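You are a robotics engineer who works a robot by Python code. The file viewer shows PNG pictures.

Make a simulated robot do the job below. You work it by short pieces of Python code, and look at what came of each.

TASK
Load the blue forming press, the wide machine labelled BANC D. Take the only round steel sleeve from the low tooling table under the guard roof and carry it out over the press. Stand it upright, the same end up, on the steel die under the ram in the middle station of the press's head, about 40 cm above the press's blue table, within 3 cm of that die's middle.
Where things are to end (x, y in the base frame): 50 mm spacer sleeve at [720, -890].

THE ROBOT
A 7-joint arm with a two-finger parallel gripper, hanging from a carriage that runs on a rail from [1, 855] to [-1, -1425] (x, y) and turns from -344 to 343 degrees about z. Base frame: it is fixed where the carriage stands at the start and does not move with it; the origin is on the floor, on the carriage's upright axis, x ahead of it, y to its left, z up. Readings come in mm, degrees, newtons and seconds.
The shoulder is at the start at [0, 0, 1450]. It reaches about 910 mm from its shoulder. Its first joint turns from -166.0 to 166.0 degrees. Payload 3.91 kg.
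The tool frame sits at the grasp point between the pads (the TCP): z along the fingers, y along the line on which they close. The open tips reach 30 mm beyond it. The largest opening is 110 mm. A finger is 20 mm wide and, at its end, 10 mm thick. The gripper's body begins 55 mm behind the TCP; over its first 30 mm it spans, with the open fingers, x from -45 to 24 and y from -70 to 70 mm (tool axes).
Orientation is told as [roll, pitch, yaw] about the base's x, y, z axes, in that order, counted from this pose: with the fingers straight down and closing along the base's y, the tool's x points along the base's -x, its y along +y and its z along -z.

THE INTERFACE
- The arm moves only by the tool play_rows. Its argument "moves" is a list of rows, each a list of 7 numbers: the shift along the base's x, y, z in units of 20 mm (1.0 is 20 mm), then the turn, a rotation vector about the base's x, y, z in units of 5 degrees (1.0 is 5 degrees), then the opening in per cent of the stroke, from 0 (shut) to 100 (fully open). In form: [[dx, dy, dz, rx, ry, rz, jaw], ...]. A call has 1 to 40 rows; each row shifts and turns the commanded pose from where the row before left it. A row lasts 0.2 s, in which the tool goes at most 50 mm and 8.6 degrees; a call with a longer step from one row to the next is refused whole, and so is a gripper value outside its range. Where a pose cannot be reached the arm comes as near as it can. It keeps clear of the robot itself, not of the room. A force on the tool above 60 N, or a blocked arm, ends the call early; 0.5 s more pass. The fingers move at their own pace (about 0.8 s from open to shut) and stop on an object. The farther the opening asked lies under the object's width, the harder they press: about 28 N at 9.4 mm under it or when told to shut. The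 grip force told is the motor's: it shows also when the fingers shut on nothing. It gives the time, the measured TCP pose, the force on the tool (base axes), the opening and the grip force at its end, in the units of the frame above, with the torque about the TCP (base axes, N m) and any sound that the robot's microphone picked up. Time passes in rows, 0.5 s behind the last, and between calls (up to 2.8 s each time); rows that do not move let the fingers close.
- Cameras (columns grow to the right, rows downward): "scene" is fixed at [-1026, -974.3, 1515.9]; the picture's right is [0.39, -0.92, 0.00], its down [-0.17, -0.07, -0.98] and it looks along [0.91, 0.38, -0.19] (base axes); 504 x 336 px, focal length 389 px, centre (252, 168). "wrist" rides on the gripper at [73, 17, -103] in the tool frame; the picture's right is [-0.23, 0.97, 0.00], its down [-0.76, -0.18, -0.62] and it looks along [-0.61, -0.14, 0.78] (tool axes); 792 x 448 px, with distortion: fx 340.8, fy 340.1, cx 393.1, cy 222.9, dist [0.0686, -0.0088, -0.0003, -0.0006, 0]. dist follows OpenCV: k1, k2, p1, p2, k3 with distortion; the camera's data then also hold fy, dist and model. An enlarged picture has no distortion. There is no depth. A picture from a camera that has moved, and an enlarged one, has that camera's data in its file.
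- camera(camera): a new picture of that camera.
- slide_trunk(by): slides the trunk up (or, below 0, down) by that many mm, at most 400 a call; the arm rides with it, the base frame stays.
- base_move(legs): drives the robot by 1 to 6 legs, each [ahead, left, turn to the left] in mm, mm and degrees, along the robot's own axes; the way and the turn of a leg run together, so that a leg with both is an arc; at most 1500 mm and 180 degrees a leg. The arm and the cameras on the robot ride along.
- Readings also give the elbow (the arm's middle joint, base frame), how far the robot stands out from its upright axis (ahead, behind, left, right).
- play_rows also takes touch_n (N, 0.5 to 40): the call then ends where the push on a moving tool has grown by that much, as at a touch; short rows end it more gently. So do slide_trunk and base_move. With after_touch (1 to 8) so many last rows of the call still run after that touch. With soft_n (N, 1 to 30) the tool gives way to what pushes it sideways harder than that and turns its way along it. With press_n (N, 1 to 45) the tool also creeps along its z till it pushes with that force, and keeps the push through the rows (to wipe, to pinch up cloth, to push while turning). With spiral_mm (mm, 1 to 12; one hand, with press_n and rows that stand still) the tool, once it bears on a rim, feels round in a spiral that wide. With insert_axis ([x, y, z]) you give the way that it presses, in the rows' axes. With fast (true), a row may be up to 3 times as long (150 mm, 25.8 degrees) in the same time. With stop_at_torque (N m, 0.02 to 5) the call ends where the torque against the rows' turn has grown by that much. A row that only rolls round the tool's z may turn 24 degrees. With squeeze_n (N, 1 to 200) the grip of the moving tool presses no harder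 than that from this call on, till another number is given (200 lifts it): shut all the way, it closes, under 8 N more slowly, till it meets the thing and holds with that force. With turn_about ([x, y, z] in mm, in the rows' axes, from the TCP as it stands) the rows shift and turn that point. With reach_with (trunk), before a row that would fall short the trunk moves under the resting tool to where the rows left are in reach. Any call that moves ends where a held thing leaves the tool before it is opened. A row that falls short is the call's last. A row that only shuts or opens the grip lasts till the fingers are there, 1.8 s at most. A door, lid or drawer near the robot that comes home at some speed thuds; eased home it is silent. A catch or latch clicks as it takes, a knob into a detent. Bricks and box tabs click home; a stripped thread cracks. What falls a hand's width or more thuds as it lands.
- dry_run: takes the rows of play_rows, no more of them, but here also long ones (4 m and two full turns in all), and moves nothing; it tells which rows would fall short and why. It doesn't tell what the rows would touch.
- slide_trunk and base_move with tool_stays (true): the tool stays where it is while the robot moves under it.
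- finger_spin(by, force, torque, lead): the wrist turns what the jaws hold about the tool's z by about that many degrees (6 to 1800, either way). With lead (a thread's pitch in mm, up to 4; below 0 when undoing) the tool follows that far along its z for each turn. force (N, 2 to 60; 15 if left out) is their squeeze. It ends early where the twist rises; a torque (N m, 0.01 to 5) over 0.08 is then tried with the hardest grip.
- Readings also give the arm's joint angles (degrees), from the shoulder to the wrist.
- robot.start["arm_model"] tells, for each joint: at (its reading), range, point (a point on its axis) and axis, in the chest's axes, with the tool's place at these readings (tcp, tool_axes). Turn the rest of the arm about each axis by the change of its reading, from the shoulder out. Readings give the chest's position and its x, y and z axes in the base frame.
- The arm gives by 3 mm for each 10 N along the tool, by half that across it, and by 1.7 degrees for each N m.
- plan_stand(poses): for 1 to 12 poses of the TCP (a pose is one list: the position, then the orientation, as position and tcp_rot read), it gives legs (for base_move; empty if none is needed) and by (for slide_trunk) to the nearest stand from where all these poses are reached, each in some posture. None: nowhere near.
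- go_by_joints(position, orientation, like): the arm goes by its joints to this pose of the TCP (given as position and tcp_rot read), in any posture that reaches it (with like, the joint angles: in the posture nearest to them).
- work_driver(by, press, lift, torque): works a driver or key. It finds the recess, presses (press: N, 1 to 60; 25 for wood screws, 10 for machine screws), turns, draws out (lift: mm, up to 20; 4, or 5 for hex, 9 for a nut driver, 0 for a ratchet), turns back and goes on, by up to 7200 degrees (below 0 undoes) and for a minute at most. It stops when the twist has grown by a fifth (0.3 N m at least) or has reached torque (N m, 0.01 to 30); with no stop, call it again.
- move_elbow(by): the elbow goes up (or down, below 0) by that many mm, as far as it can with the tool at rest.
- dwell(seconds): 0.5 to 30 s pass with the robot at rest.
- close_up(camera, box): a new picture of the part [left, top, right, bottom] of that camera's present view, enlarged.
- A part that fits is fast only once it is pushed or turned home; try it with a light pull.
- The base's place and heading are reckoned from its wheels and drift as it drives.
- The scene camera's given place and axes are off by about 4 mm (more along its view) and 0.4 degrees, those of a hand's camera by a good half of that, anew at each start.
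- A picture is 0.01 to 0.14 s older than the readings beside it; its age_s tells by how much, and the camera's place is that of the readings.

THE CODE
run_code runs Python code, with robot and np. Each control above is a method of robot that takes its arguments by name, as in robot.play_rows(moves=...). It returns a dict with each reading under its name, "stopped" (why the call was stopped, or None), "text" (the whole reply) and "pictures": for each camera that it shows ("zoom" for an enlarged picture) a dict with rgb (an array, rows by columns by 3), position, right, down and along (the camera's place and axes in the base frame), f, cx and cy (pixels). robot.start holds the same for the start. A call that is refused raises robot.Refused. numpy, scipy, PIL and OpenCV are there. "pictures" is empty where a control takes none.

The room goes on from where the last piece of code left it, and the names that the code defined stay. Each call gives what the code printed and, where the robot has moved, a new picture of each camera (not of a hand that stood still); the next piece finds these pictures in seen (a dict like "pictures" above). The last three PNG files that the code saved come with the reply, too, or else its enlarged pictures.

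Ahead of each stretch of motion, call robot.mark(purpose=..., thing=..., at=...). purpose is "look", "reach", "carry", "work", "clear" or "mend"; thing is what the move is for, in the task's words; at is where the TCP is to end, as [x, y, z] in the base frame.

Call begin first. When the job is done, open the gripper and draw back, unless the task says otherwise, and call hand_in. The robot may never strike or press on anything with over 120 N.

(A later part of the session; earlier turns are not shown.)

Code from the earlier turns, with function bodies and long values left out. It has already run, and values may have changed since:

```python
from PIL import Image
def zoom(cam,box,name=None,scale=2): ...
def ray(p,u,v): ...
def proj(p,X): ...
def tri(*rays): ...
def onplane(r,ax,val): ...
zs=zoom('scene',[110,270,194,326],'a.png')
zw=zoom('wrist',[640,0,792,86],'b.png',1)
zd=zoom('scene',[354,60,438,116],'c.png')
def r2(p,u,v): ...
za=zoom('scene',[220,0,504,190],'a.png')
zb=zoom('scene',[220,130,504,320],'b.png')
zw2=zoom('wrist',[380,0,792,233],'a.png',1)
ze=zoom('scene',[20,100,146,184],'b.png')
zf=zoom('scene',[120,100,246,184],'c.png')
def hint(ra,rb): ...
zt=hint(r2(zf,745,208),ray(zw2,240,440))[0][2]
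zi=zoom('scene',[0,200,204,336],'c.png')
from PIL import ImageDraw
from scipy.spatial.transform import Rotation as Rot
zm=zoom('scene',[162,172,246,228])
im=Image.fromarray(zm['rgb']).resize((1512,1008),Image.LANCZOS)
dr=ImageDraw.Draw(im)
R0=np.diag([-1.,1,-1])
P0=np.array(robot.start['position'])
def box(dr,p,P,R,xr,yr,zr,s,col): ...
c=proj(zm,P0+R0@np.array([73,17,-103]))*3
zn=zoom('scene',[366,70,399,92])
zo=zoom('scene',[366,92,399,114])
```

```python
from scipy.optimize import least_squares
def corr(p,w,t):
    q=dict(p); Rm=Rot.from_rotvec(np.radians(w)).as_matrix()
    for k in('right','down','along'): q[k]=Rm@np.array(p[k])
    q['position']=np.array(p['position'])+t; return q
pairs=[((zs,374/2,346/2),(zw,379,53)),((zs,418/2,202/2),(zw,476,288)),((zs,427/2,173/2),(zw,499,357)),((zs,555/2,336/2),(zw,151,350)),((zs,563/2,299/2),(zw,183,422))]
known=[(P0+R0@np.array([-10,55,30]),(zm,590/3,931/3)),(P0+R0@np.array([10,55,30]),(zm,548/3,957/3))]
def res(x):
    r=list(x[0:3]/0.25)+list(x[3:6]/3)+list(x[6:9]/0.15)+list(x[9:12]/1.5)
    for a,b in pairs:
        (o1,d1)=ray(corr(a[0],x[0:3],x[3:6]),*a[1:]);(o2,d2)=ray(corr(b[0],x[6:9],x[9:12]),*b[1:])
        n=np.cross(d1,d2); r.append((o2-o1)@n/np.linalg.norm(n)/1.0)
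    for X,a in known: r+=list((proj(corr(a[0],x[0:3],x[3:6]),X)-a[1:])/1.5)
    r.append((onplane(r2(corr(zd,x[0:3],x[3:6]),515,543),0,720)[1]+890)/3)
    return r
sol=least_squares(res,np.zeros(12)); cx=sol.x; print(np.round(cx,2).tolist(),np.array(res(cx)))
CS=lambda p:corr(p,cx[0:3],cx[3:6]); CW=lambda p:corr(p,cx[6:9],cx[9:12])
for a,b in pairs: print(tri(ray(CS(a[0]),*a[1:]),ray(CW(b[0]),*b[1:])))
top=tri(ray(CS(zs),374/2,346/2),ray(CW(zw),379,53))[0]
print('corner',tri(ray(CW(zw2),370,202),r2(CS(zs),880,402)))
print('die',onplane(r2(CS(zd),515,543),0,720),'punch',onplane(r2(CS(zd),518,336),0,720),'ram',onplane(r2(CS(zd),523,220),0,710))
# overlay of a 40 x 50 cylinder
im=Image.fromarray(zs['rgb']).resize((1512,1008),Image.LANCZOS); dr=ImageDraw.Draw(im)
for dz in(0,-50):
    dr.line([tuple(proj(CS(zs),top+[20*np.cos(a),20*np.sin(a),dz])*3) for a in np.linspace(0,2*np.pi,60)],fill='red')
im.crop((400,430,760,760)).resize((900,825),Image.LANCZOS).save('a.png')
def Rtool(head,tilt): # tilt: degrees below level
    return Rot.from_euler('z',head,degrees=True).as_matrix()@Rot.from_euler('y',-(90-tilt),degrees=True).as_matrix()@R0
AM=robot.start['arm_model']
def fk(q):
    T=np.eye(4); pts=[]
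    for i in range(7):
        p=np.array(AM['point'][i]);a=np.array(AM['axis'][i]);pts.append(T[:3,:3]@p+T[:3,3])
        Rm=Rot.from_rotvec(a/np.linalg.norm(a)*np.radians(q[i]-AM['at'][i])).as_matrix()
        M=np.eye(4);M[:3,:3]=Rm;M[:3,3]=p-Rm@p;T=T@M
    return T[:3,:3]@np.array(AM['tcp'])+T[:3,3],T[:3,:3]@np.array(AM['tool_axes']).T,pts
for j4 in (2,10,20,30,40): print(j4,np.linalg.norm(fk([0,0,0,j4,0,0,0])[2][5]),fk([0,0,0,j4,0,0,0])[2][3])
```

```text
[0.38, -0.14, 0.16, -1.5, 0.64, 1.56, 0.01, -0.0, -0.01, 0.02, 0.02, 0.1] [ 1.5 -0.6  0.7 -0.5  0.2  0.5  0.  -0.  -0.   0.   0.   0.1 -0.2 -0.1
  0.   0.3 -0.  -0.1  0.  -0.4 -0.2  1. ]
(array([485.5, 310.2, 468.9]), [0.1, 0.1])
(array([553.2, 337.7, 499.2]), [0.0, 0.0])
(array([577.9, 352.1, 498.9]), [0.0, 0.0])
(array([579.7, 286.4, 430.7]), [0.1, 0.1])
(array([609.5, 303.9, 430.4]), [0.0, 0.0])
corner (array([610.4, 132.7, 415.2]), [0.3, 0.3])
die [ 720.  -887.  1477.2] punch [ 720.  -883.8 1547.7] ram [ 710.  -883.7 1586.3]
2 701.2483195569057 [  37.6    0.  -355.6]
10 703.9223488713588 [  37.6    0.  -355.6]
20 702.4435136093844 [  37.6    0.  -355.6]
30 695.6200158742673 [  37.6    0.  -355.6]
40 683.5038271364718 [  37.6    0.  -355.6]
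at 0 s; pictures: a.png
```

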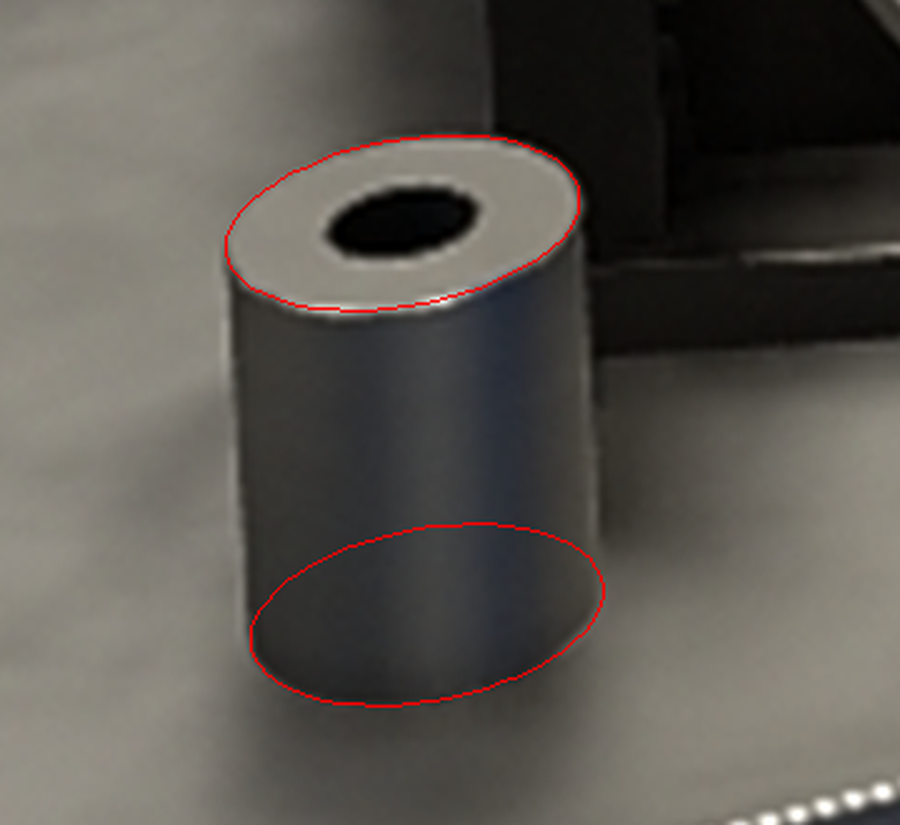

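```python
def ik(P,R,chest,q0,wq=None):
    q0=np.array(q0,float); lo,hi=np.array(AM['range']).T
    wq=np.array([0.01,0.01,0.3,0.01,0.01,0.01,0.01]) if wq is None else wq
    def f(q):
        p,r,_=fk(q); return np.r_[p+chest-P,np.degrees(Rot.from_matrix(r@R.T).as_rotvec())*5,(q-q0)*wq]
    s=least_squares(f,np.clip(q0,lo+.1,hi-.1),bounds=(lo,hi)); return s.x,np.abs(s.fun[:6]).max()
def rpy(R): return Rot.from_matrix(R@R0.T).as_euler('xyz',degrees=True)
def Rof(r): return Rot.from_euler('xyz',r,degrees=True).as_matrix()@R0
HEAD=32.6;TILT=15
a=np.array([np.cos(np.radians(HEAD)),np.sin(np.radians(HEAD)),0])
Rg=Rtool(HEAD,TILT); print(Rg.round(2).tolist(),rpy(Rg))
pre=np.array([top[0],top[1],473+370])-70*a
qs=np.array(robot.start['joint angles'])
qg,e=ik(pre,Rg,np.array([0,0,1450]),[-32,0,0,60,0,15,0]); print(pre,qg,e)
for s in np.linspace(0,1,9):
    p,r,pts=fk(qs+(qg-qs)*s); print(p+[0,0,1450],pts[3]+[0,0,1450],pts[5]+[0,0,1450])
g=top-[0,0,25]-15*Rg[:,2]
print(g,ik(g,Rg,np.array([0,0,1080]),qg))
print(robot.plan_stand(poses=[list(g)+list(rpy(Rg))])['text'])
```

```text
[[-0.22, -0.54, 0.81], [-0.14, 0.84, 0.52], [-0.97, 0.0, -0.26]] [ -0.  -75.   32.6]
[426.5 272.5 843. ] [-32.6  -2.3  -0.   63.8  -0.1  13.5   0.1] 0.00018511362623030436
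[ 363.2 -158.6 1000.1] [  63.2  -21.8 1098.7] [ 363.3 -158.4 1205.1]
[ 416.1 -125.4  963.6] [  59.9  -13.9 1097.7] [ 384.4 -114.5 1165.9]
[460.4 -80.1 931.7] [  55.7   -6.9 1096.8] [ 395.7  -67.1 1125.8]
[493.1 -24.9 904.6] [  50.7   -0.9 1096. ] [ 396.5  -18.4 1085.3]
[511.6  37.  882.4] [  45.1    4.1 1095.3] [ 386.9   29.2 1045. ]
[514.3 101.8 865.4] [  39.     8.  1094.6] [ 367.3   73.5 1005.4]
[500.5 165.5 853.2] [  32.6   10.7 1094. ] [338.5 112.2 967. ]
[470.7 223.7 845.9] [  26.    12.2 1093.6] [302.  143.5 930.4]
[426.5 272.5 843. ] [  19.5   12.5 1093.1] [259.7 165.8 896.1]
[473.3 302.4 447.8] (array([-32.6,  12.6,  -0. ,  39.8,  -0.1,  22.7,   0.1]), np.float64(0.002067552935159256))
legs: None
by: None
at 0 s; pictures: scene, wrist
```

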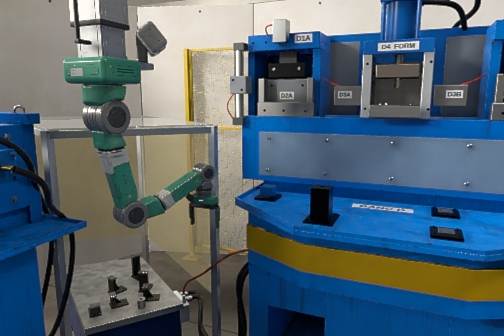

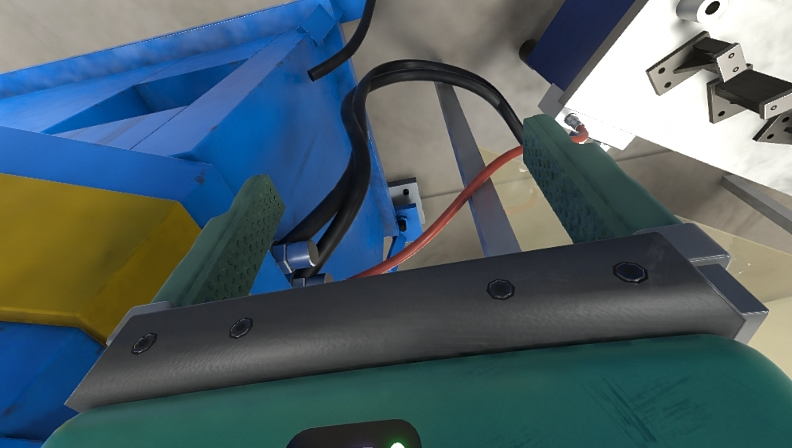

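```python
def rows_from(poses,jaws,P,R):
    rows=[]
    for (p,r),j in zip(poses,jaws):
        rows.append([*((p-P)/20),*(np.degrees(Rot.from_matrix(r@R.T).as_rotvec())/5),float(j)]); P,R=p,r
    return [[float(v) for v in r] for r in rows]
N=16; poses=[]
for s in np.linspace(0,1,N+1)[1:]:
    p,r,pts=fk(qs+(qg-qs)*s); poses.append((p+[0,0,1450],r))
Rs=Rof(robot.start['tcp_rot'])
for t in (15,12,18):
    Rt=Rtool(HEAD,t); gg=top-[0,0,25]-15*Rt[:,2]
    d=robot.dry_run(moves=rows_from(poses+[(gg+[0,0,370],Rt)],[70]*(N+1),P0,Rs)); print(t,d['text'])
for t in (15,20,30,45):
    Rt=Rtool(HEAD,t); gg=top-[0,0,25]-15*Rt[:,2]
    print(t,robot.plan_stand(poses=[list(gg)+list(rpy(Rt))])['text'].replace('\n',' | '))
print('post',onplane(ray(CW(zw2),125,108),2,0),hint(r2(CS(zf),710,300),ray(CW(zw2),277,445)),hint(r2(CS(zf),783,300),ray(CW(zw2),208,445)))
```

```text
15 every row is in reach
12 every row is in reach
18 every row is in reach
15 legs: None | by: None
20 legs: None | by: None
30 legs: None | by: None
45 legs: [[0.1, 149.3, 0.0], [0.0, 0.0, -15.0]] | by: -300.0
post [568.3 -74.8   0. ] (array([ 602.9,  -54.9, 1323.9]), array([602.9, -54.9, 762.6])) (array([ 619.2,  -95.5, 1323.8]), array([619.2, -95.5, 732.7]))
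at 0 s; pictures: scene, wrist
```

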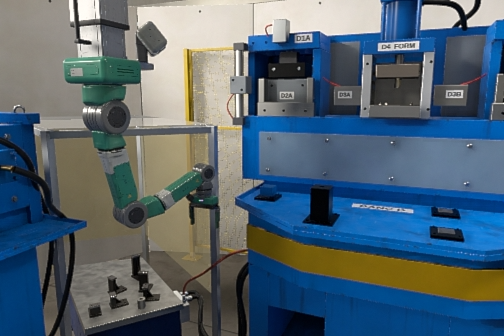

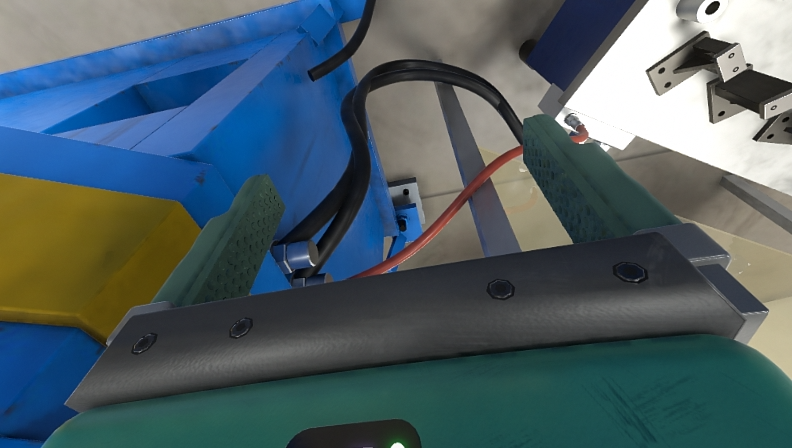

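```python
robot.mark(purpose='reach',thing='round steel sleeve',at=[float(v) for v in g])
r=robot.go_by_joints(position=[float(v) for v in pre],orientation=[0,-75,HEAD],like=[float(v) for v in qg]); print(r['text'])
```

```text
clock: 3.1
position: [425.9, 272.0, 842.5]
tcp_rot: [-0.5, -74.7, 33.0]
force: [0.8, -0.1, 0.0]
wrist_torque: [0.0, 0.02, 0.05]
opening: 110.0
grasp_force: 0.1
joint angles: [-19.5, -2.5, -12.2, 64.3, -3.6, 12.9, 2.6]
elbow: [16.3, 14.0, 1094.2]
trunk travel left (down, up): [-372.0, 208.0]
robot x, y, heading: [1.4, 0.1, 0.0]
stands out: [488.0, 94.0, 344.0, 132.0]
chest position: [-0.1, 0.3, 1450.0]
chest axes: [[1.0, 0.0, -0.0001], [0.0, 1.0, 0.0], [0.0001, 0.0, 1.0]]
at 3 s; pictures: scene, wrist
```

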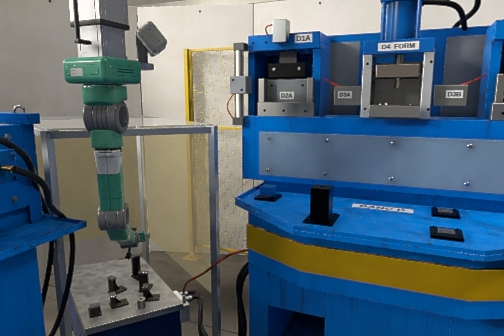

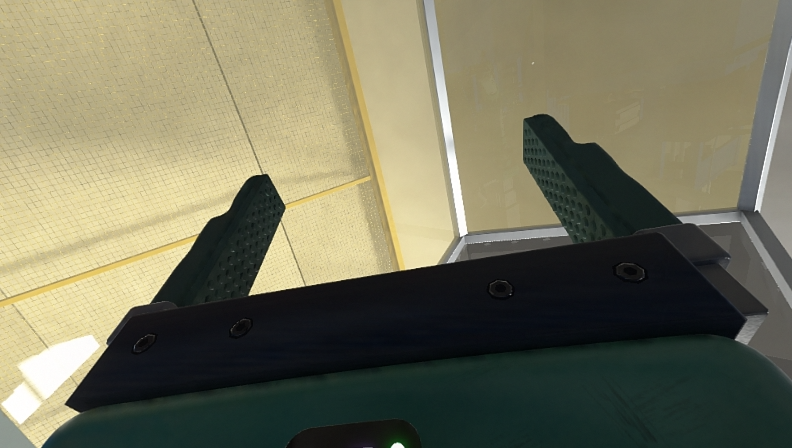

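```python
W1=seen['wrist']
r=robot.slide_trunk(by=-370); print(r['text'])
W2=robot.camera(camera='wrist')['pictures']['wrist']
zs2=zoom('scene',[95,270,179,326],'a.png')
def overlay(p,top,name,s=2):
    im=Image.fromarray(p['rgb']); im=im.resize((im.width*s,im.height*s),Image.LANCZOS); dr=ImageDraw.Draw(im)
    for dz in(0,-50):
        dr.line([tuple((proj(p,top+[20*np.cos(t),20*np.sin(t),dz]))*s) for t in np.linspace(0,2*np.pi,60)],fill='red')
    im.save(name)
overlay(W2,top,'b.png')
```

```text
clock: 8.1
position: [426.7, 273.5, 474.6]
tcp_rot: [-0.3, -74.8, 32.9]
force: [-0.2, -1.0, -0.8]
wrist_torque: [-0.01, 0.01, 0.0]
opening: 110.0
grasp_force: 0.0
joint angles: [-21.3, -2.5, -10.4, 64.5, -3.0, 12.7, 2.2]
elbow: [15.3, 15.2, 722.8]
trunk travel left (down, up): [-2.0, 578.0]
robot x, y, heading: [1.4, 0.1, 0.0]
stands out: [488.0, 94.0, 345.0, 132.0]
chest position: [0.5, -0.1, 1079.6]
chest axes: [[1.0, 0.0, 0.0001], [0.0, 1.0, 0.0], [-0.0001, 0.0, 1.0]]
at 8 s; pictures: scene, wrist, a.png, b.png
```

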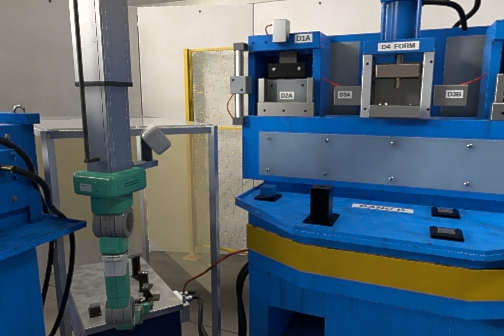

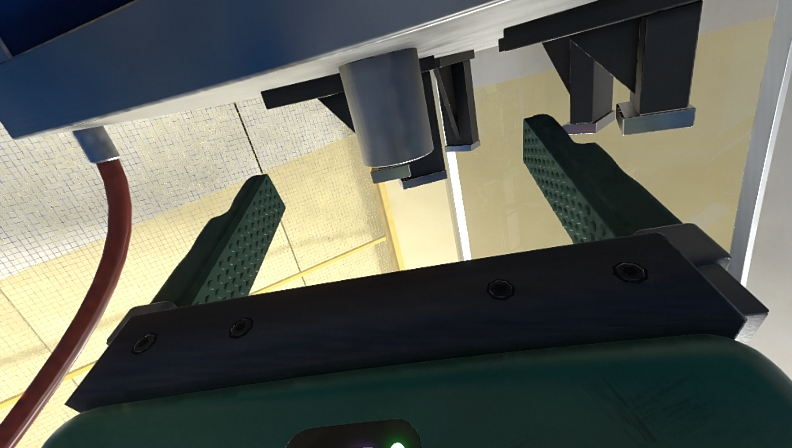

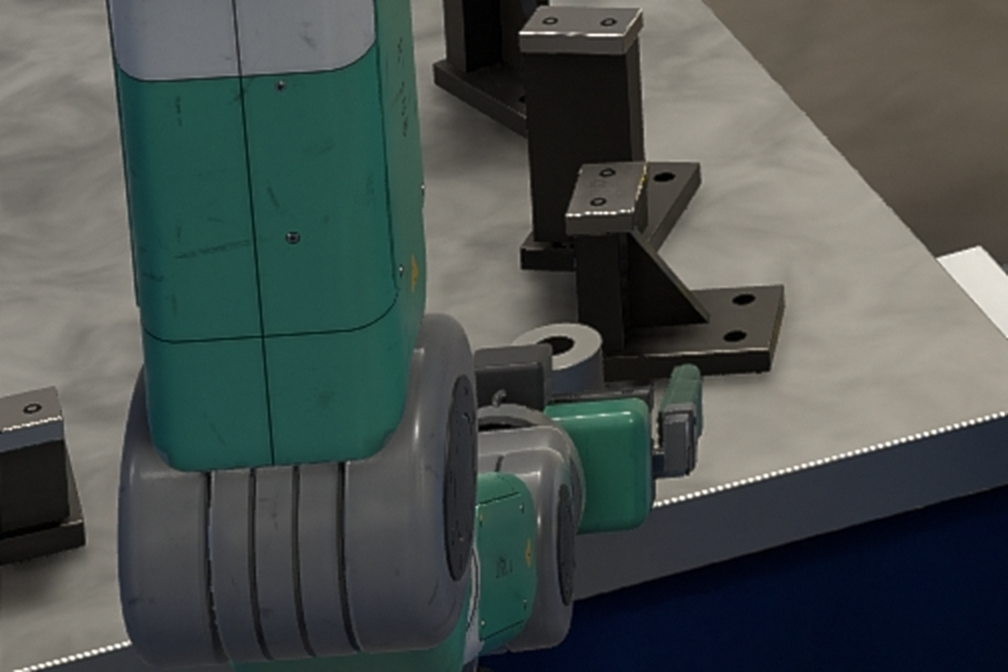

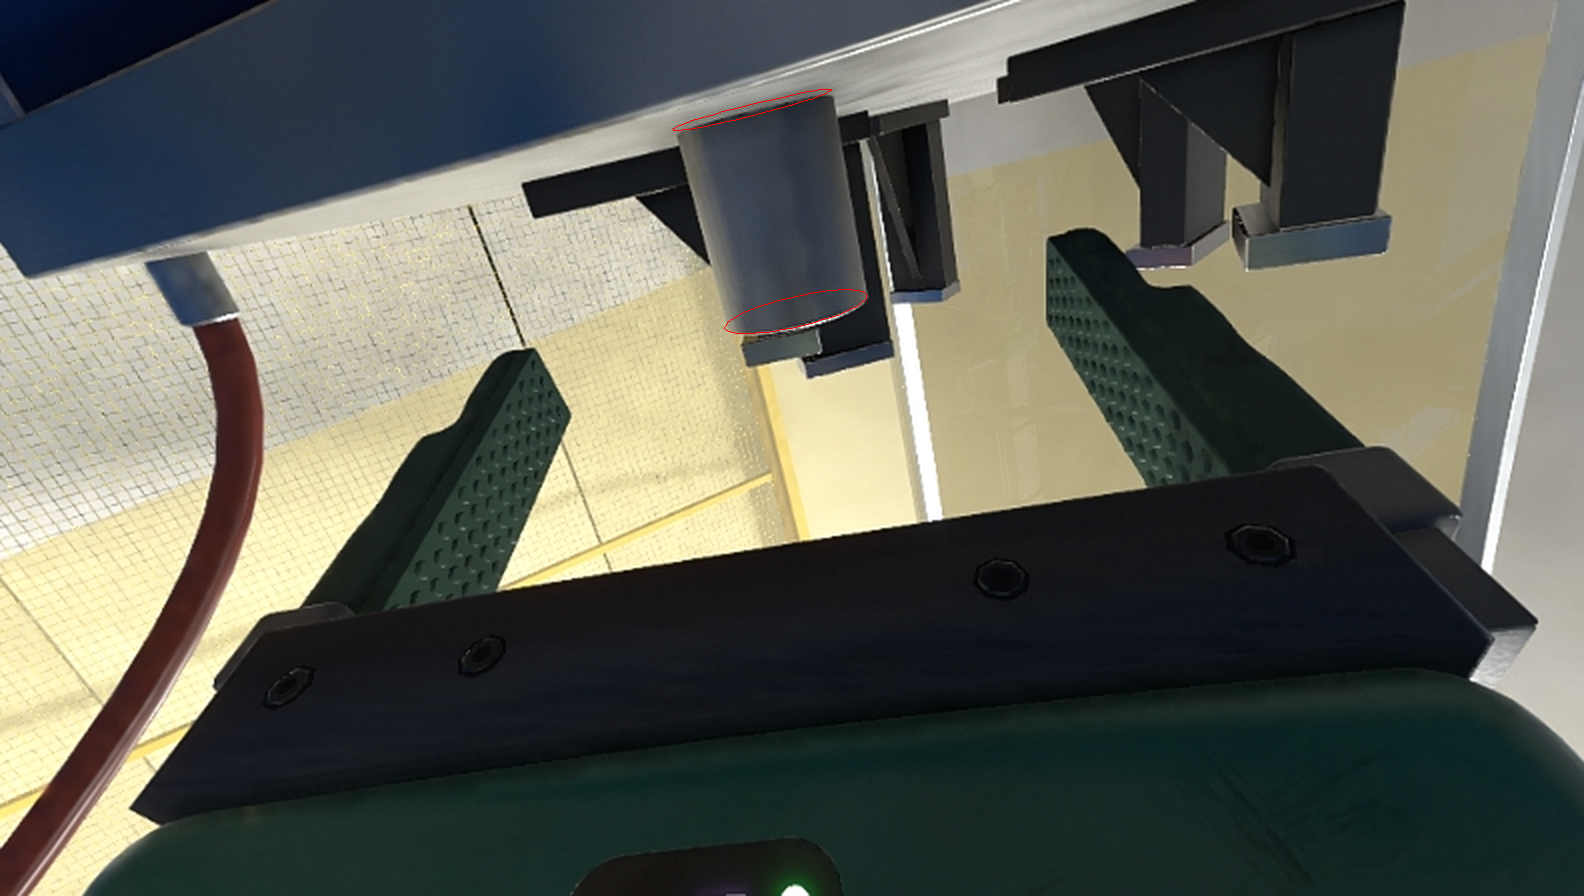

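```python
cur=r
Pc=np.array(cur['position']);Rc=Rof(cur['tcp_rot'])
for X in([10,55,30],[-10,55,30],[10,-55,30],[-10,-55,30]): print(X,proj(W2,Pc+Rc@np.array(X))*2)
zq=zoom('wrist',[260,35,525,185]); overlay(zq,top,'a.png')
print(Rc.T@(W2['position']-Pc))
```

```text
[10, 55, 30] [1046.   240.5]
[-10, 55, 30] [1045.   327.9]
[10, -55, 30] [536.5 350.3]
[-10, -55, 30] [574.5 420.9]
[  73.9   16.7 -103.1]
at 8 s; pictures: a.png
```

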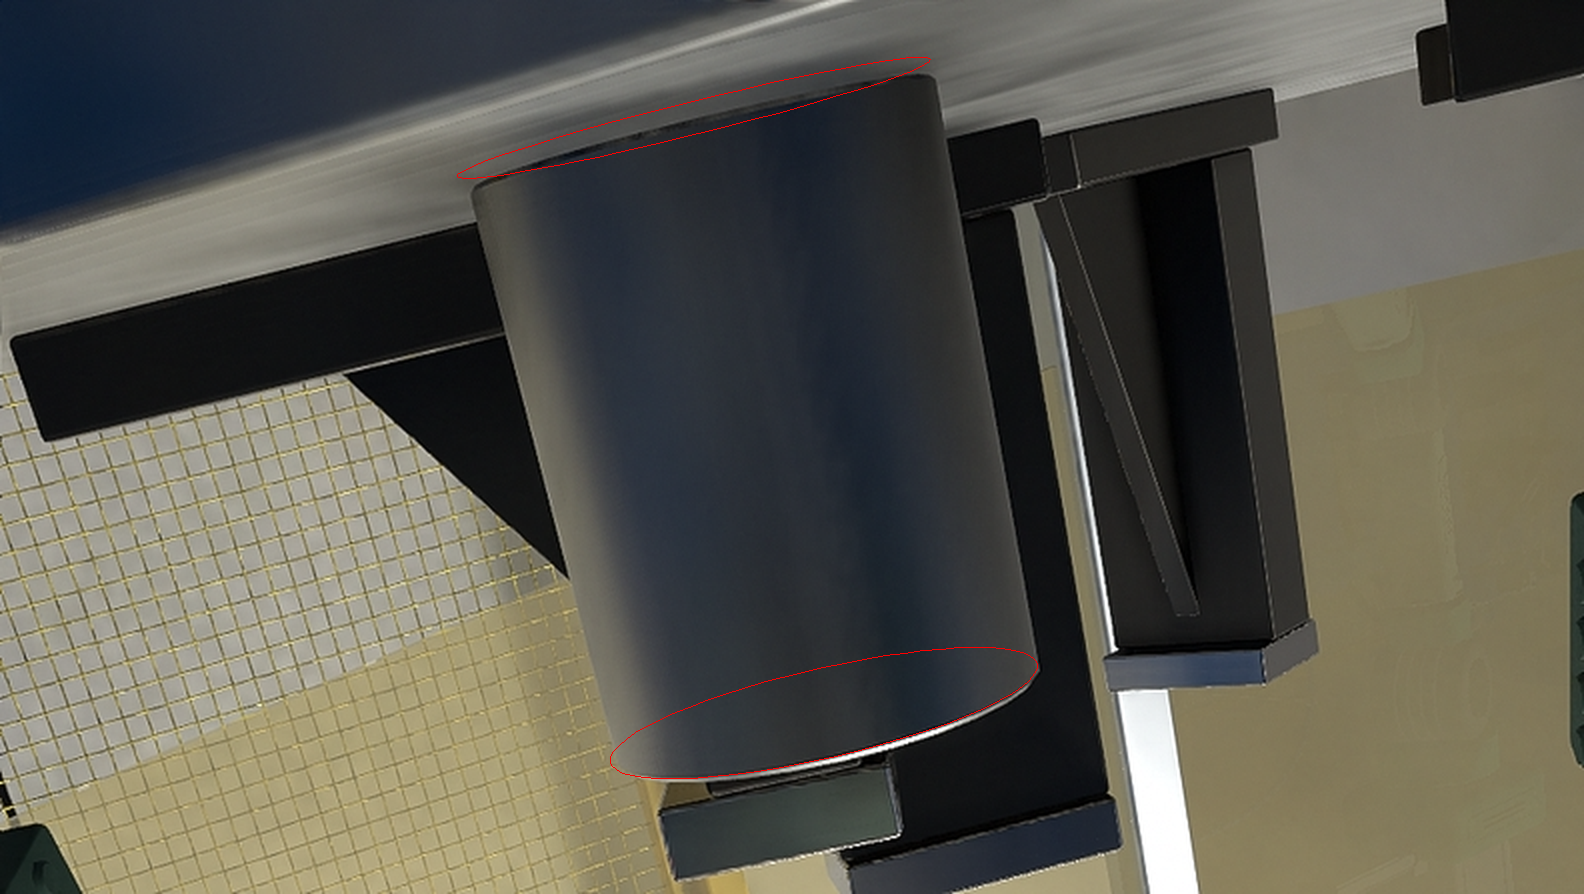

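```python
top=np.array([487.3,311.8,470.0])
g=top-[0,0,25]-13*Rg[:,2]
def ease(n): 
    t=np.linspace(0,1,n+1)[1:]; return t*t*(3-2*t)
def slerp(Ra,Rb,s): return Rot.from_rotvec(Rot.from_matrix(Rb@Ra.T).as_rotvec()*s).as_matrix()@Ra
poses=[]
for s in ease(7):
    p=Pc+(g-Pc)*s; p[2]=Pc[2]+(g[2]-Pc[2])*(1-(1-s)**1.6); poses.append((p,slerp(Rc,Rg,s)))
robot.mark(purpose='reach',thing='round steel sleeve',at=[float(v) for v in g])
r=robot.play_rows(moves=rows_from(poses,[85,72,60,52,52,52,52],Pc,Rc)); print(g,r['text'])
if r['stopped'] is None and np.linalg.norm(np.array(r['position'])-g)<3.5 and np.linalg.norm(r['force'])<4:
    r=robot.play_rows(moves=[[0,0,0,0,0,0,0]]); print(r['text'])
```

```text
[476.7 305.  448.4] clock: 9.9
position: [475.9, 304.6, 447.5]
tcp_rot: [-1.0, -75.4, 33.4]
force: [0.7, -1.1, 0.0]
wrist_torque: [0.0, 0.0, -0.02]
opening: 57.2
grasp_force: 0.0
joint angles: [-26.2, 14.1, -11.1, 37.3, 8.8, 24.2, -4.5]
elbow: [107.5, 62.0, 741.4]
joints allow a turn about the tool's z of: [190.0, -180.0]
trunk travel left (down, up): [-2.0, 578.0]
robot x, y, heading: [1.4, 0.1, 0.0]
stands out: [523.0, 95.0, 355.0, 132.0]
chest position: [0.3, -0.1, 1079.9]
chest axes: [[1.0, 0.0, -0.0001], [0.0, 1.0, 0.0], [0.0001, 0.0, 1.0]]
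clock: 10.9
position: [475.8, 304.6, 447.5]
tcp_rot: [0.0, -75.3, 32.5]
force: [0.4, 1.2, 1.6]
mean force: [0.07, -0.21, 0.38]
wrist_torque: [-0.03, -0.06, 0.04]
opening: 40.1
grasp_force: 28.0
joint angles: [-26.1, 14.0, -11.3, 37.3, 8.7, 24.3, -4.2]
elbow: [107.5, 62.0, 741.4]
joints allow a turn about the tool's z of: [190.0, -180.0]
trunk travel left (down, up): [-2.0, 578.0]
robot x, y, heading: [1.4, 0.1, 0.0]
stands out: [518.0, 95.0, 347.0, 132.0]
chest position: [0.4, -0.1, 1079.9]
chest axes: [[1.0, 0.0, 0.0], [0.0, 1.0, 0.0], [0.0, 0.0, 1.0]]
at 11 s; pictures: scene, wrist
```

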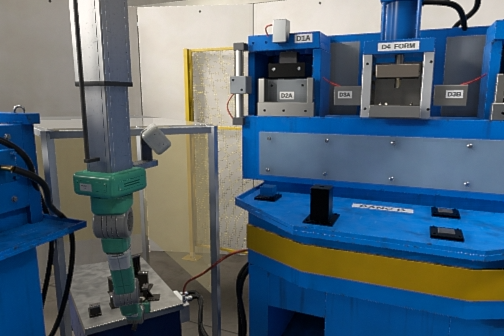

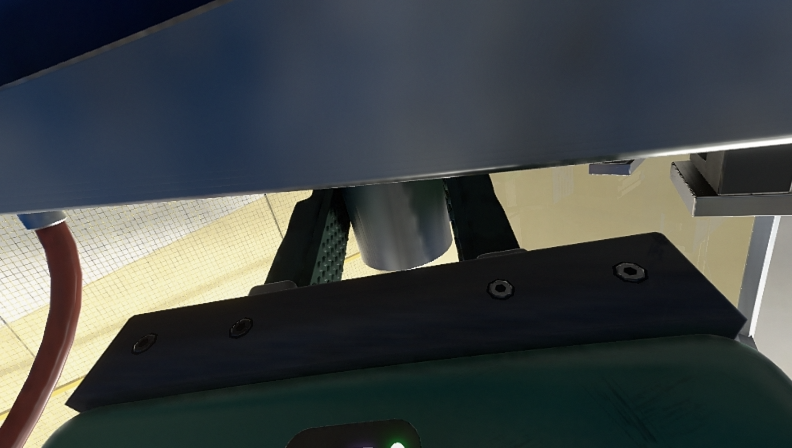

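```python
Pg=np.array(r['position']);Rgr=Rof(r['tcp_rot'])
top_t=Rgr.T@(top-Pg); up_t=Rgr.T@np.array([0,0,1.]); print(top_t,up_t.round(3).tolist())
W3=seen['wrist']
robot.mark(purpose='carry',thing='round steel sleeve',at=[707.,-888.,1504.])
r=robot.slide_trunk(by=400); print(r['text'])
if r['stopped'] is None and r['opening']>37:
    r=robot.slide_trunk(by=150); print(r['text'])
def overlay_held(p,r,name,s=2):
    P=np.array(r['position']);R=Rof(r['tcp_rot'])
    im=Image.fromarray(p['rgb']); im=im.resize((im.width*s,im.height*s),Image.LANCZOS); dr=ImageDraw.Draw(im)
    for dz in(0,-50):
        dr.line([tuple((proj(p,P+R@(top_t+Rgr.T@np.array([20*np.cos(t),20*np.sin(t),dz]))))*s) for t in np.linspace(0,2*np.pi,60)],fill='red')
    im.save(name)
zq=zoom('wrist',[240,110,560,290]); overlay_held(zq,r,'a.png')
```

```text
[-25.2  -0.1   7.4] [-0.967, -0.0, -0.254]
clock: 16.4
position: [476.7, 303.9, 845.5]
tcp_rot: [0.3, -75.3, 32.4]
force: [-0.2, 0.2, -4.2]
wrist_torque: [-0.03, 0.04, -0.01]
opening: 40.1
grasp_force: 27.7
joint angles: [-24.9, 14.3, -13.2, 36.9, 9.9, 24.5, -4.5]
elbow: [107.7, 59.0, 1141.9]
trunk travel left (down, up): [-402.0, 178.0]
robot x, y, heading: [1.4, 0.1, 0.0]
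stands out: [519.0, 94.0, 346.0, 132.0]
chest position: [-0.2, 0.7, 1478.8]
chest axes: [[1.0, 0.0, -0.0002], [0.0, 1.0, -0.0002], [0.0002, 0.0002, 1.0]]
clock: 18.8
position: [475.5, 304.3, 995.9]
tcp_rot: [0.3, -75.3, 32.4]
force: [0.3, -1.1, -4.4]
wrist_torque: [0.01, 0.05, 0.02]
opening: 40.1
grasp_force: 28.2
joint angles: [-24.7, 14.2, -13.5, 37.1, 10.2, 24.4, -4.7]
elbow: [110.9, 57.5, 1294.4]
trunk travel left (down, up): [-552.0, 28.0]
robot x, y, heading: [1.4, 0.1, 0.0]
stands out: [519.0, 94.0, 347.0, 132.0]
chest position: [-0.6, -0.3, 1628.1]
chest axes: [[1.0, 0.0, -0.0002], [0.0, 1.0, -0.0001], [0.0002, 0.0001, 1.0]]
at 19 s; pictures: scene, wrist, a.png
```

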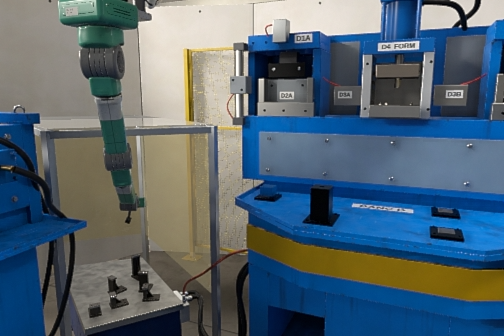

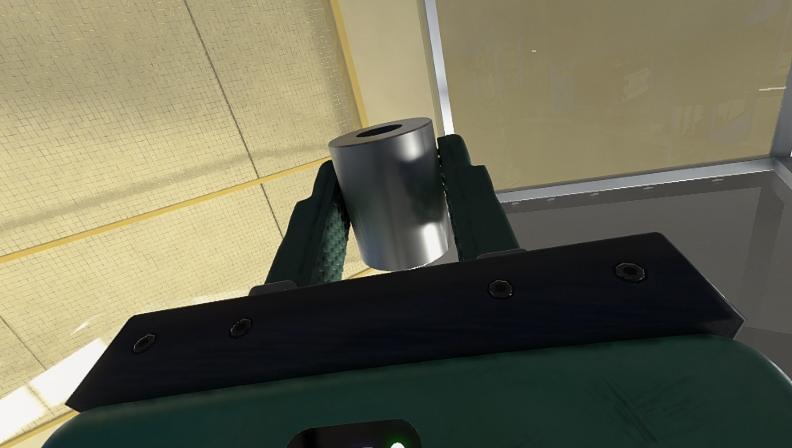

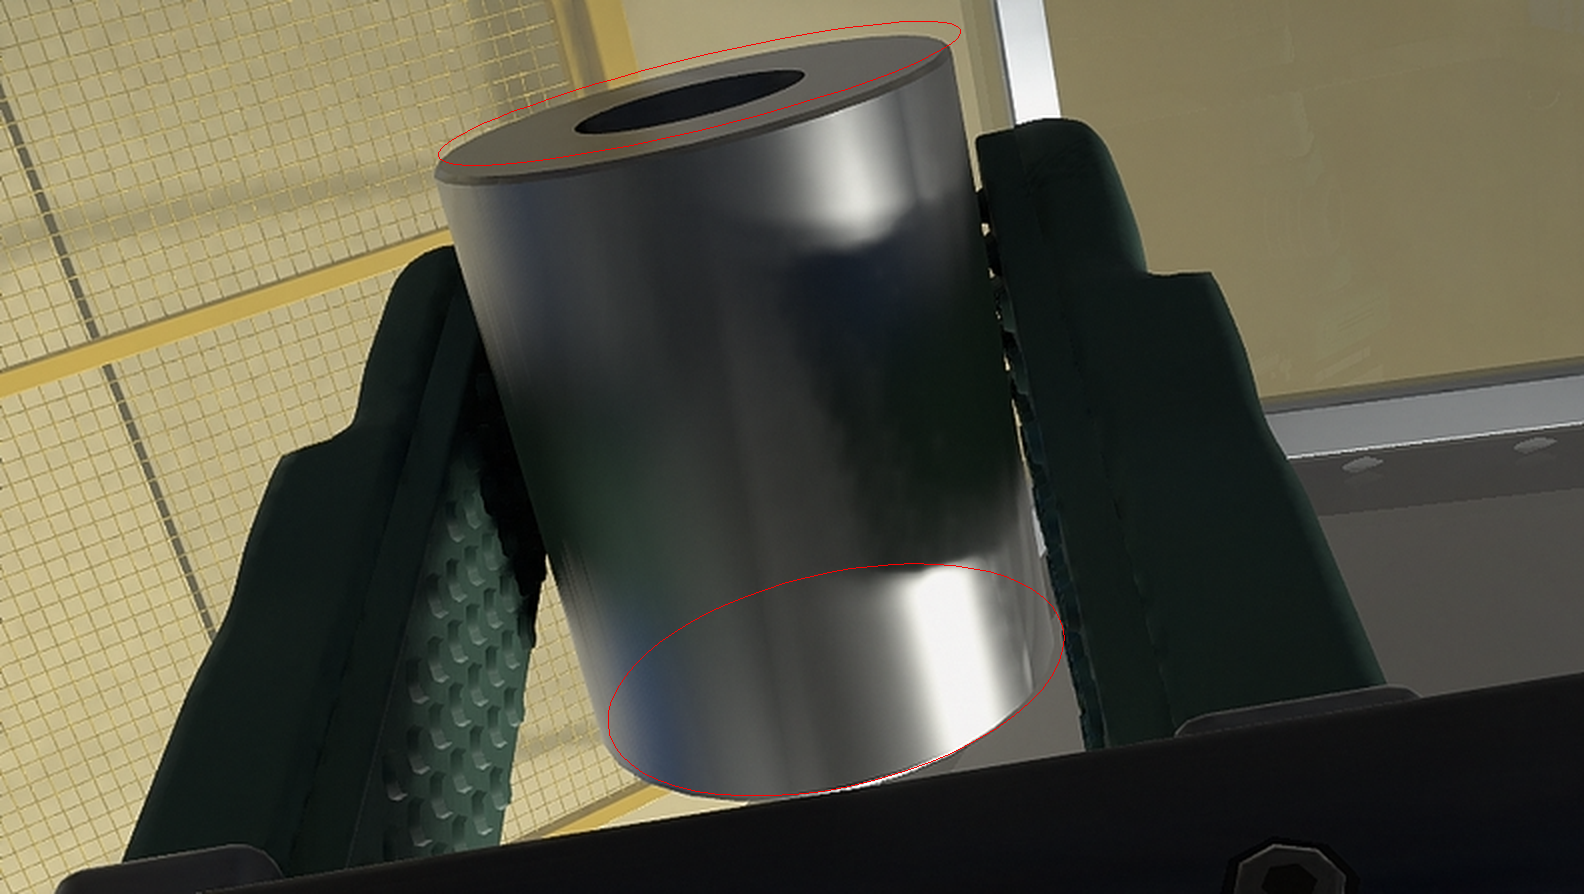

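```python
cur=r; Pc=np.array(cur['position']);Rc=Rof(cur['tcp_rot']); chest=np.array(cur['chest position'])
def bez(C,t):
    C=[np.array(c,float) for c in C]
    while len(C)>1: C=[x+(y-x)*t for x,y in zip(C[:-1],C[1:])]
    return C[0]
def trap(n,k):
    v=np.minimum(np.minimum((np.arange(n)+.7)/k,(n-np.arange(n)-.3)/k),1); return np.cumsum(v)/v.sum()
def along(C,ss):
    T=np.linspace(0,1,400);X=np.array([bez(C,t) for t in T]);L=np.r_[0,np.cumsum(np.linalg.norm(np.diff(X,axis=0),axis=1))]
    return [bez(C,np.interp(s*L[-1],L,T)) for s in ss],L[-1]
goal=np.array([480,-290,1562.])
ss=trap(23,4)
pts,L=along([Pc,(480,40,1110),(430,-270,1260),goal],ss); print(L)
poses=[];q=np.array(cur['joint angles'])
def dseg(X,A,B):
    A=np.array(A,float);B=np.array(B,float);t=np.clip((X-A)@(B-A)/((B-A)@(B-A)),0,1);return np.linalg.norm(X-A-t*(B-A))
for p in pts:
    b=np.degrees(np.arctan2(p[1],p[0])); h=3*np.log1p(np.exp(b/3))
    Rr=Rtool(h,14.7); poses.append((p,Rr))
    q,e=ik(p,Rr,chest,q,np.array([.02,.02,.05,.02,.02,.02,.02])); _,_,J=fk(q); el=J[3]+chest; wr=J[5]+chest
    sph=[(el,75),(wr,60),((el+wr)/2,50),(p+Rr@[0,0,13],40)]+[(p+Rr@[0,y,-80],42) for y in(-45,45)]+[(p+Rr@[-20,0,-90],40),(p+Rr@[78,17,-110],28)]
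    cl=lambda A,B,w:min(dseg(c,A,B)-rad-w for c,rad in sph)
    print(p,round(h,1),q.round(0),'beam %d post %d table %d'%(cl((610,-75,1362),(100,330,1362),28),cl((610,-75,0),(610,-75,1380),28),min(cl((490,-245,1090),(210,-600,1090),10),cl((490,-245,1090),(800,-245,1090),10))),el.round(0))
rows=rows_from(poses,[0]*len(poses),Pc,Rc)
print(max(np.linalg.norm(x[:3]) for x in rows)*20,max(np.linalg.norm(x[3:6]) for x in rows)*5)
print(robot.dry_run(moves=rows+[[(707-480)/20,0,-2.8,0,0,0,0]])['text'])
```

```text
867.8596788674862
[475.6 297.1 999. ] 32.0 [-23.  12. -13.  41.   9.  22.  -5.] beam 128 post 271 table 405 [  98.   52. 1288.]
[ 475.8  279.7 1006.6] 30.4 [-20.   9. -13.  48.   8.  19.  -5.] beam 145 post 259 table 393 [  80.   39. 1282.]
[ 475.7  252.  1018.7] 27.9 [-16.   4. -13.  56.   4.  15.  -3.] beam 155 post 239 table 376 [  56.   25. 1276.]
[ 475.2  214.3 1035.7] 24.3 [-12.  -1. -12.  65.  -2.  11.   1.] beam 166 post 215 table 341 [  26.   13. 1272.]
[ 474.1  173.8 1054.6] 20.1 [-10.  -6.  -9.  74. -10.   7.   8.] beam 174 post 193 table 305 [  -1.    6. 1271.]
[ 472.5  133.6 1074.2] 15.8 [-10.  -9.  -4.  81. -14.   4.  13.] beam 161 post 176 table 272 [ -22.   -1. 1271.]
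[ 470.6   93.9 1094.7] 11.3 [-11. -13.  -0.  87. -14.   0.  14.] beam 151 post 145 table 241 [ -40.   -8. 1273.]
[ 468.5   54.7 1116.2] 7.0 [-11. -15.   3.  93. -12.  -3.  13.] beam 140 post 115 table 214 [ -55.  -13. 1275.]
[ 466.3   16.2 1138.8] 3.2 [-12. -17.   7.  99.  -7.  -7.  10.] beam 126 post 92 table 191 [ -66.  -19. 1277.]
[ 464.2  -21.5 1162.9] 1.0 [-15. -19.  14. 104.   3. -10.   2.] beam 118 post 75 table 172 [ -74.  -30. 1279.]
[ 462.1  -58.1 1188.4] 0.3 [-18. -20.  22. 108.  17. -14. -10.] beam 108 post 68 table 160 [ -80.  -41. 1282.]
[ 460.2  -93.5 1215.8] 0.1 [-18. -20.  27. 112.  30. -20. -22.] beam 104 post 70 table 145 [ -81.  -44. 1282.]
[ 458.8 -127.3 1245. ] 0.0 [-14. -18.  31. 115.  40. -27. -31.] beam 106 post 80 table 142 [ -74.  -38. 1280.]
[ 457.9 -159.2 1276.4] 0.0 [ -8. -15.  33. 117.  45. -36. -37.] beam 108 post 94 table 153 [ -57.  -29. 1276.]
[ 457.6 -188.7 1310. ] 0.0 [ -3. -10.  34. 120.  47. -46. -39.] beam 116 post 112 table 174 [ -31.  -23. 1273.]
[ 458.3 -215.3 1345.9] 0.0 [  3.  -4.  35. 121.  47. -55. -40.] beam 129 post 129 table 205 [   2.  -22. 1271.]
[ 459.9 -238.6 1384.1] 0.0 [  7.   2.  36. 122.  47. -64. -40.] beam 146 post 145 table 241 [  40.  -27. 1274.]
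[ 462.7 -257.9 1424.3] 0.0 [ 11.   9.  36. 123.  45. -73. -38.] beam 166 post 162 table 274 [  80.  -38. 1282.]
[ 466.8 -272.9 1466.2] 0.0 [ 13.  17.  36. 123.  43. -80. -37.] beam 189 post 183 table 308 [ 121.  -52. 1296.]
[ 471.6 -282.7 1506.1] 0.0 [ 15.  24.  36. 123.  40. -87. -35.] beam 174 post 204 table 344 [ 158.  -65. 1314.]
[ 475.8 -287.5 1535.6] 0.0 [ 16.  29.  35. 123.  38. -91. -34.] beam 163 post 220 table 336 [ 184.  -74. 1331.]
[ 478.7 -289.4 1554.3] 0.0 [ 16.  32.  35. 122.  37. -93. -34.] beam 156 post 230 table 330 [ 200.  -80. 1343.]
[ 480. -290. 1562.] 0.0 [ 16.  33.  35. 122.  36. -94. -33.] beam 154 post 235 table 329 [ 206.  -82. 1348.]
44.73439420860871 4.455027848845371
every row is in reach
at 19 s; pictures: scene, wrist
```

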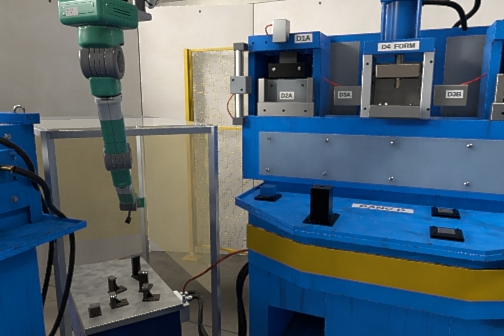

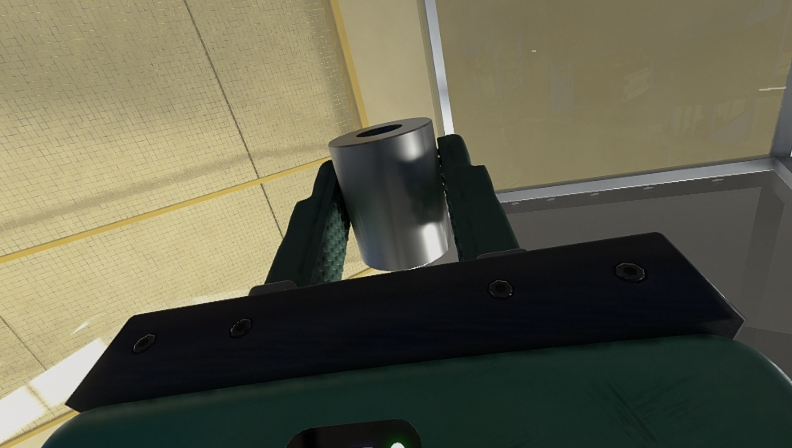

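```python
robot.mark(purpose='carry',thing='round steel sleeve',at=[707.,-888.,1504.])
r=robot.play_rows(moves=rows); print(r['text'])
zq=zoom('scene',[70,20,370,220],'a.png')
```

```text
clock: 23.8
position: [479.6, -290.5, 1563.2]
tcp_rot: [0.4, -75.1, -0.2]
force: [0.3, 1.6, -3.9]
wrist_torque: [0.01, 0.0, -0.02]
opening: 40.1
grasp_force: 28.8
joint angles: [-81.0, -54.6, 111.9, 121.9, 55.8, -50.0, 9.1]
elbow: [-11.9, -300.7, 1432.7]
joints allow a turn about the tool's z of: [180.0, -190.0]
trunk travel left (down, up): [-552.0, 28.0]
robot x, y, heading: [1.4, 0.1, 0.0]
stands out: [512.0, 94.0, 94.0, 382.0]
chest position: [-0.6, -0.2, 1627.9]
chest axes: [[1.0, 0.0, -0.0002], [0.0, 1.0, 0.0001], [0.0002, -0.0001, 1.0]]
at 24 s; pictures: scene, wrist, a.png
```

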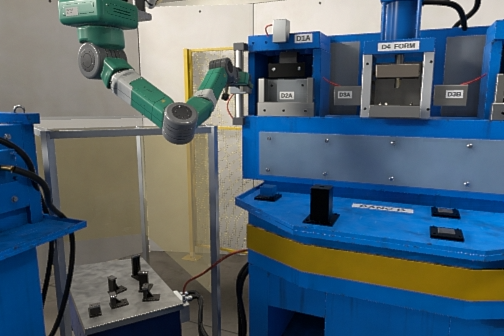

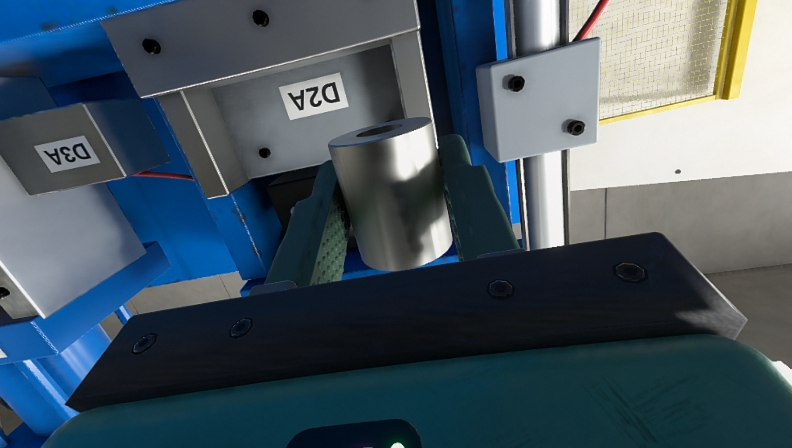

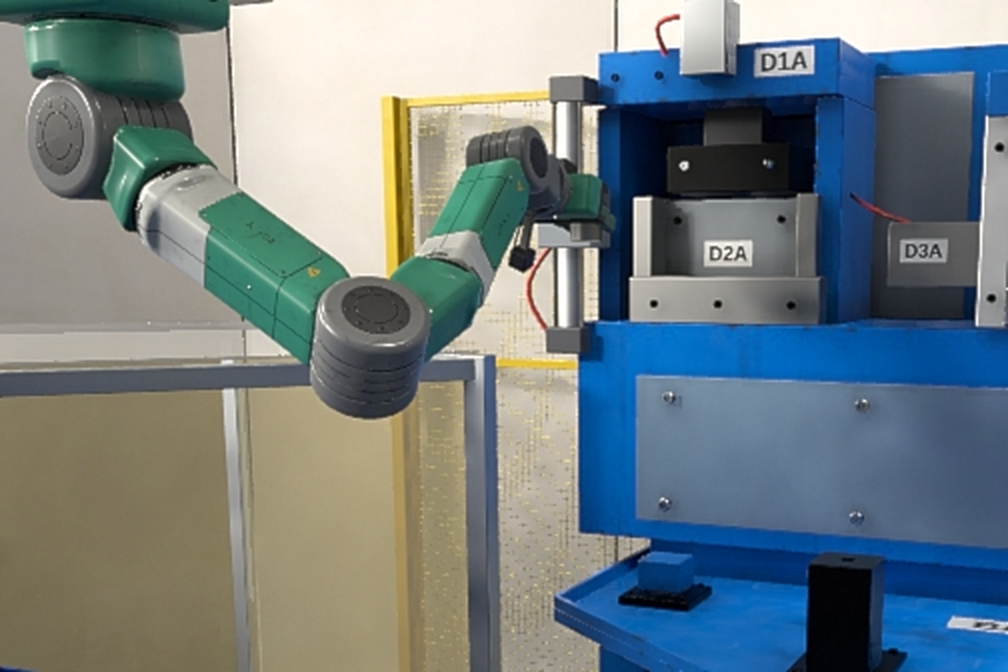

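```python
W4=seen['wrist']; r4=r
for n,s_,w_ in [('D2A screw mid',(229,391),(261,18)),('D2A screw right',(306,392),(151,46)),('D2A label',(240,338),(314,96)),('D3A label',(445,334),(67,154)),('cyl screw',(79,317),(516,83)),('pillar screw',(524,226),(2,292))]:
    print(n,tri(r2(CS(za),*s_),ray(W4,*w_)))
Pc=np.array(r['position']);Rc=Rof(r['tcp_rot'])
Rp=Rtool(0,14.7)
print(robot.dry_run(moves=rows_from([(np.array([570,-290,1514.]),Rp),(np.array([707,-290,1514.]),Rp),(np.array([707,-290,1500.]),Rp)],[0]*3,Pc,Rc))['text'])
```

```text
D2A screw mid (array([ 707.6, -396. , 1451.4]), [0.2, 0.2])
D2A screw right (array([ 705.5, -500.3, 1451.5]), [0.5, 0.5])
D2A label (array([ 771.8, -389.4, 1520.1]), [0.6, 0.6])
D3A label (array([ 736.9, -667.8, 1523.5]), [0.5, 0.5])
cyl screw (array([ 679.6, -193.6, 1548.3]), [0.2, 0.2])
pillar screw (array([ 675. , -764.3, 1646.5]), [1.1, 1.1])
every row is in reach
at 24 s; pictures: scene, wrist
```

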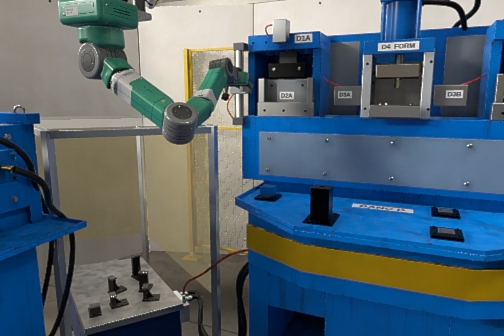

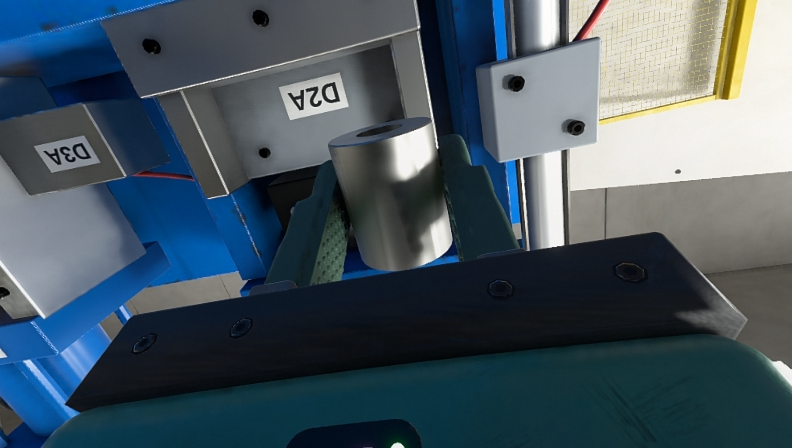

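```python
robot.mark(purpose='carry',thing='round steel sleeve',at=[707.,-888.,1504.])
r=robot.base_move(legs=[[0,-597,0]]); print(r['text'])
W5=robot.camera(camera='wrist')['pictures']['wrist']; r5=r
Image.fromarray(W5['rgb']).resize((1584,896),Image.LANCZOS).save('a.png')
zr=zoom('wrist',[210,0,530,181],'b.png')
```

```text
clock: 27.2
position: [478.6, -871.2, 1563.8]
tcp_rot: [0.4, -75.0, -0.7]
force: [0.6, -0.2, -4.3]
wrist_torque: [-0.03, 0.04, 0.0]
opening: 40.1
grasp_force: 28.0
joint angles: [-81.0, -54.5, 111.8, 122.0, 55.6, -50.0, 9.1]
elbow: [-14.7, -878.6, 1435.5]
trunk travel left (down, up): [-552.0, 28.0]
robot x, y, heading: [1.6, -578.7, -0.2]
stands out: [512.0, 94.0, 94.0, 381.0]
chest position: [-1.1, -578.7, 1628.5]
chest axes: [[1.0, -0.0029, -0.0002], [0.0029, 1.0, 0.0001], [0.0002, -0.0001, 1.0]]
at 27 s; pictures: scene, wrist, a.png, b.png
```

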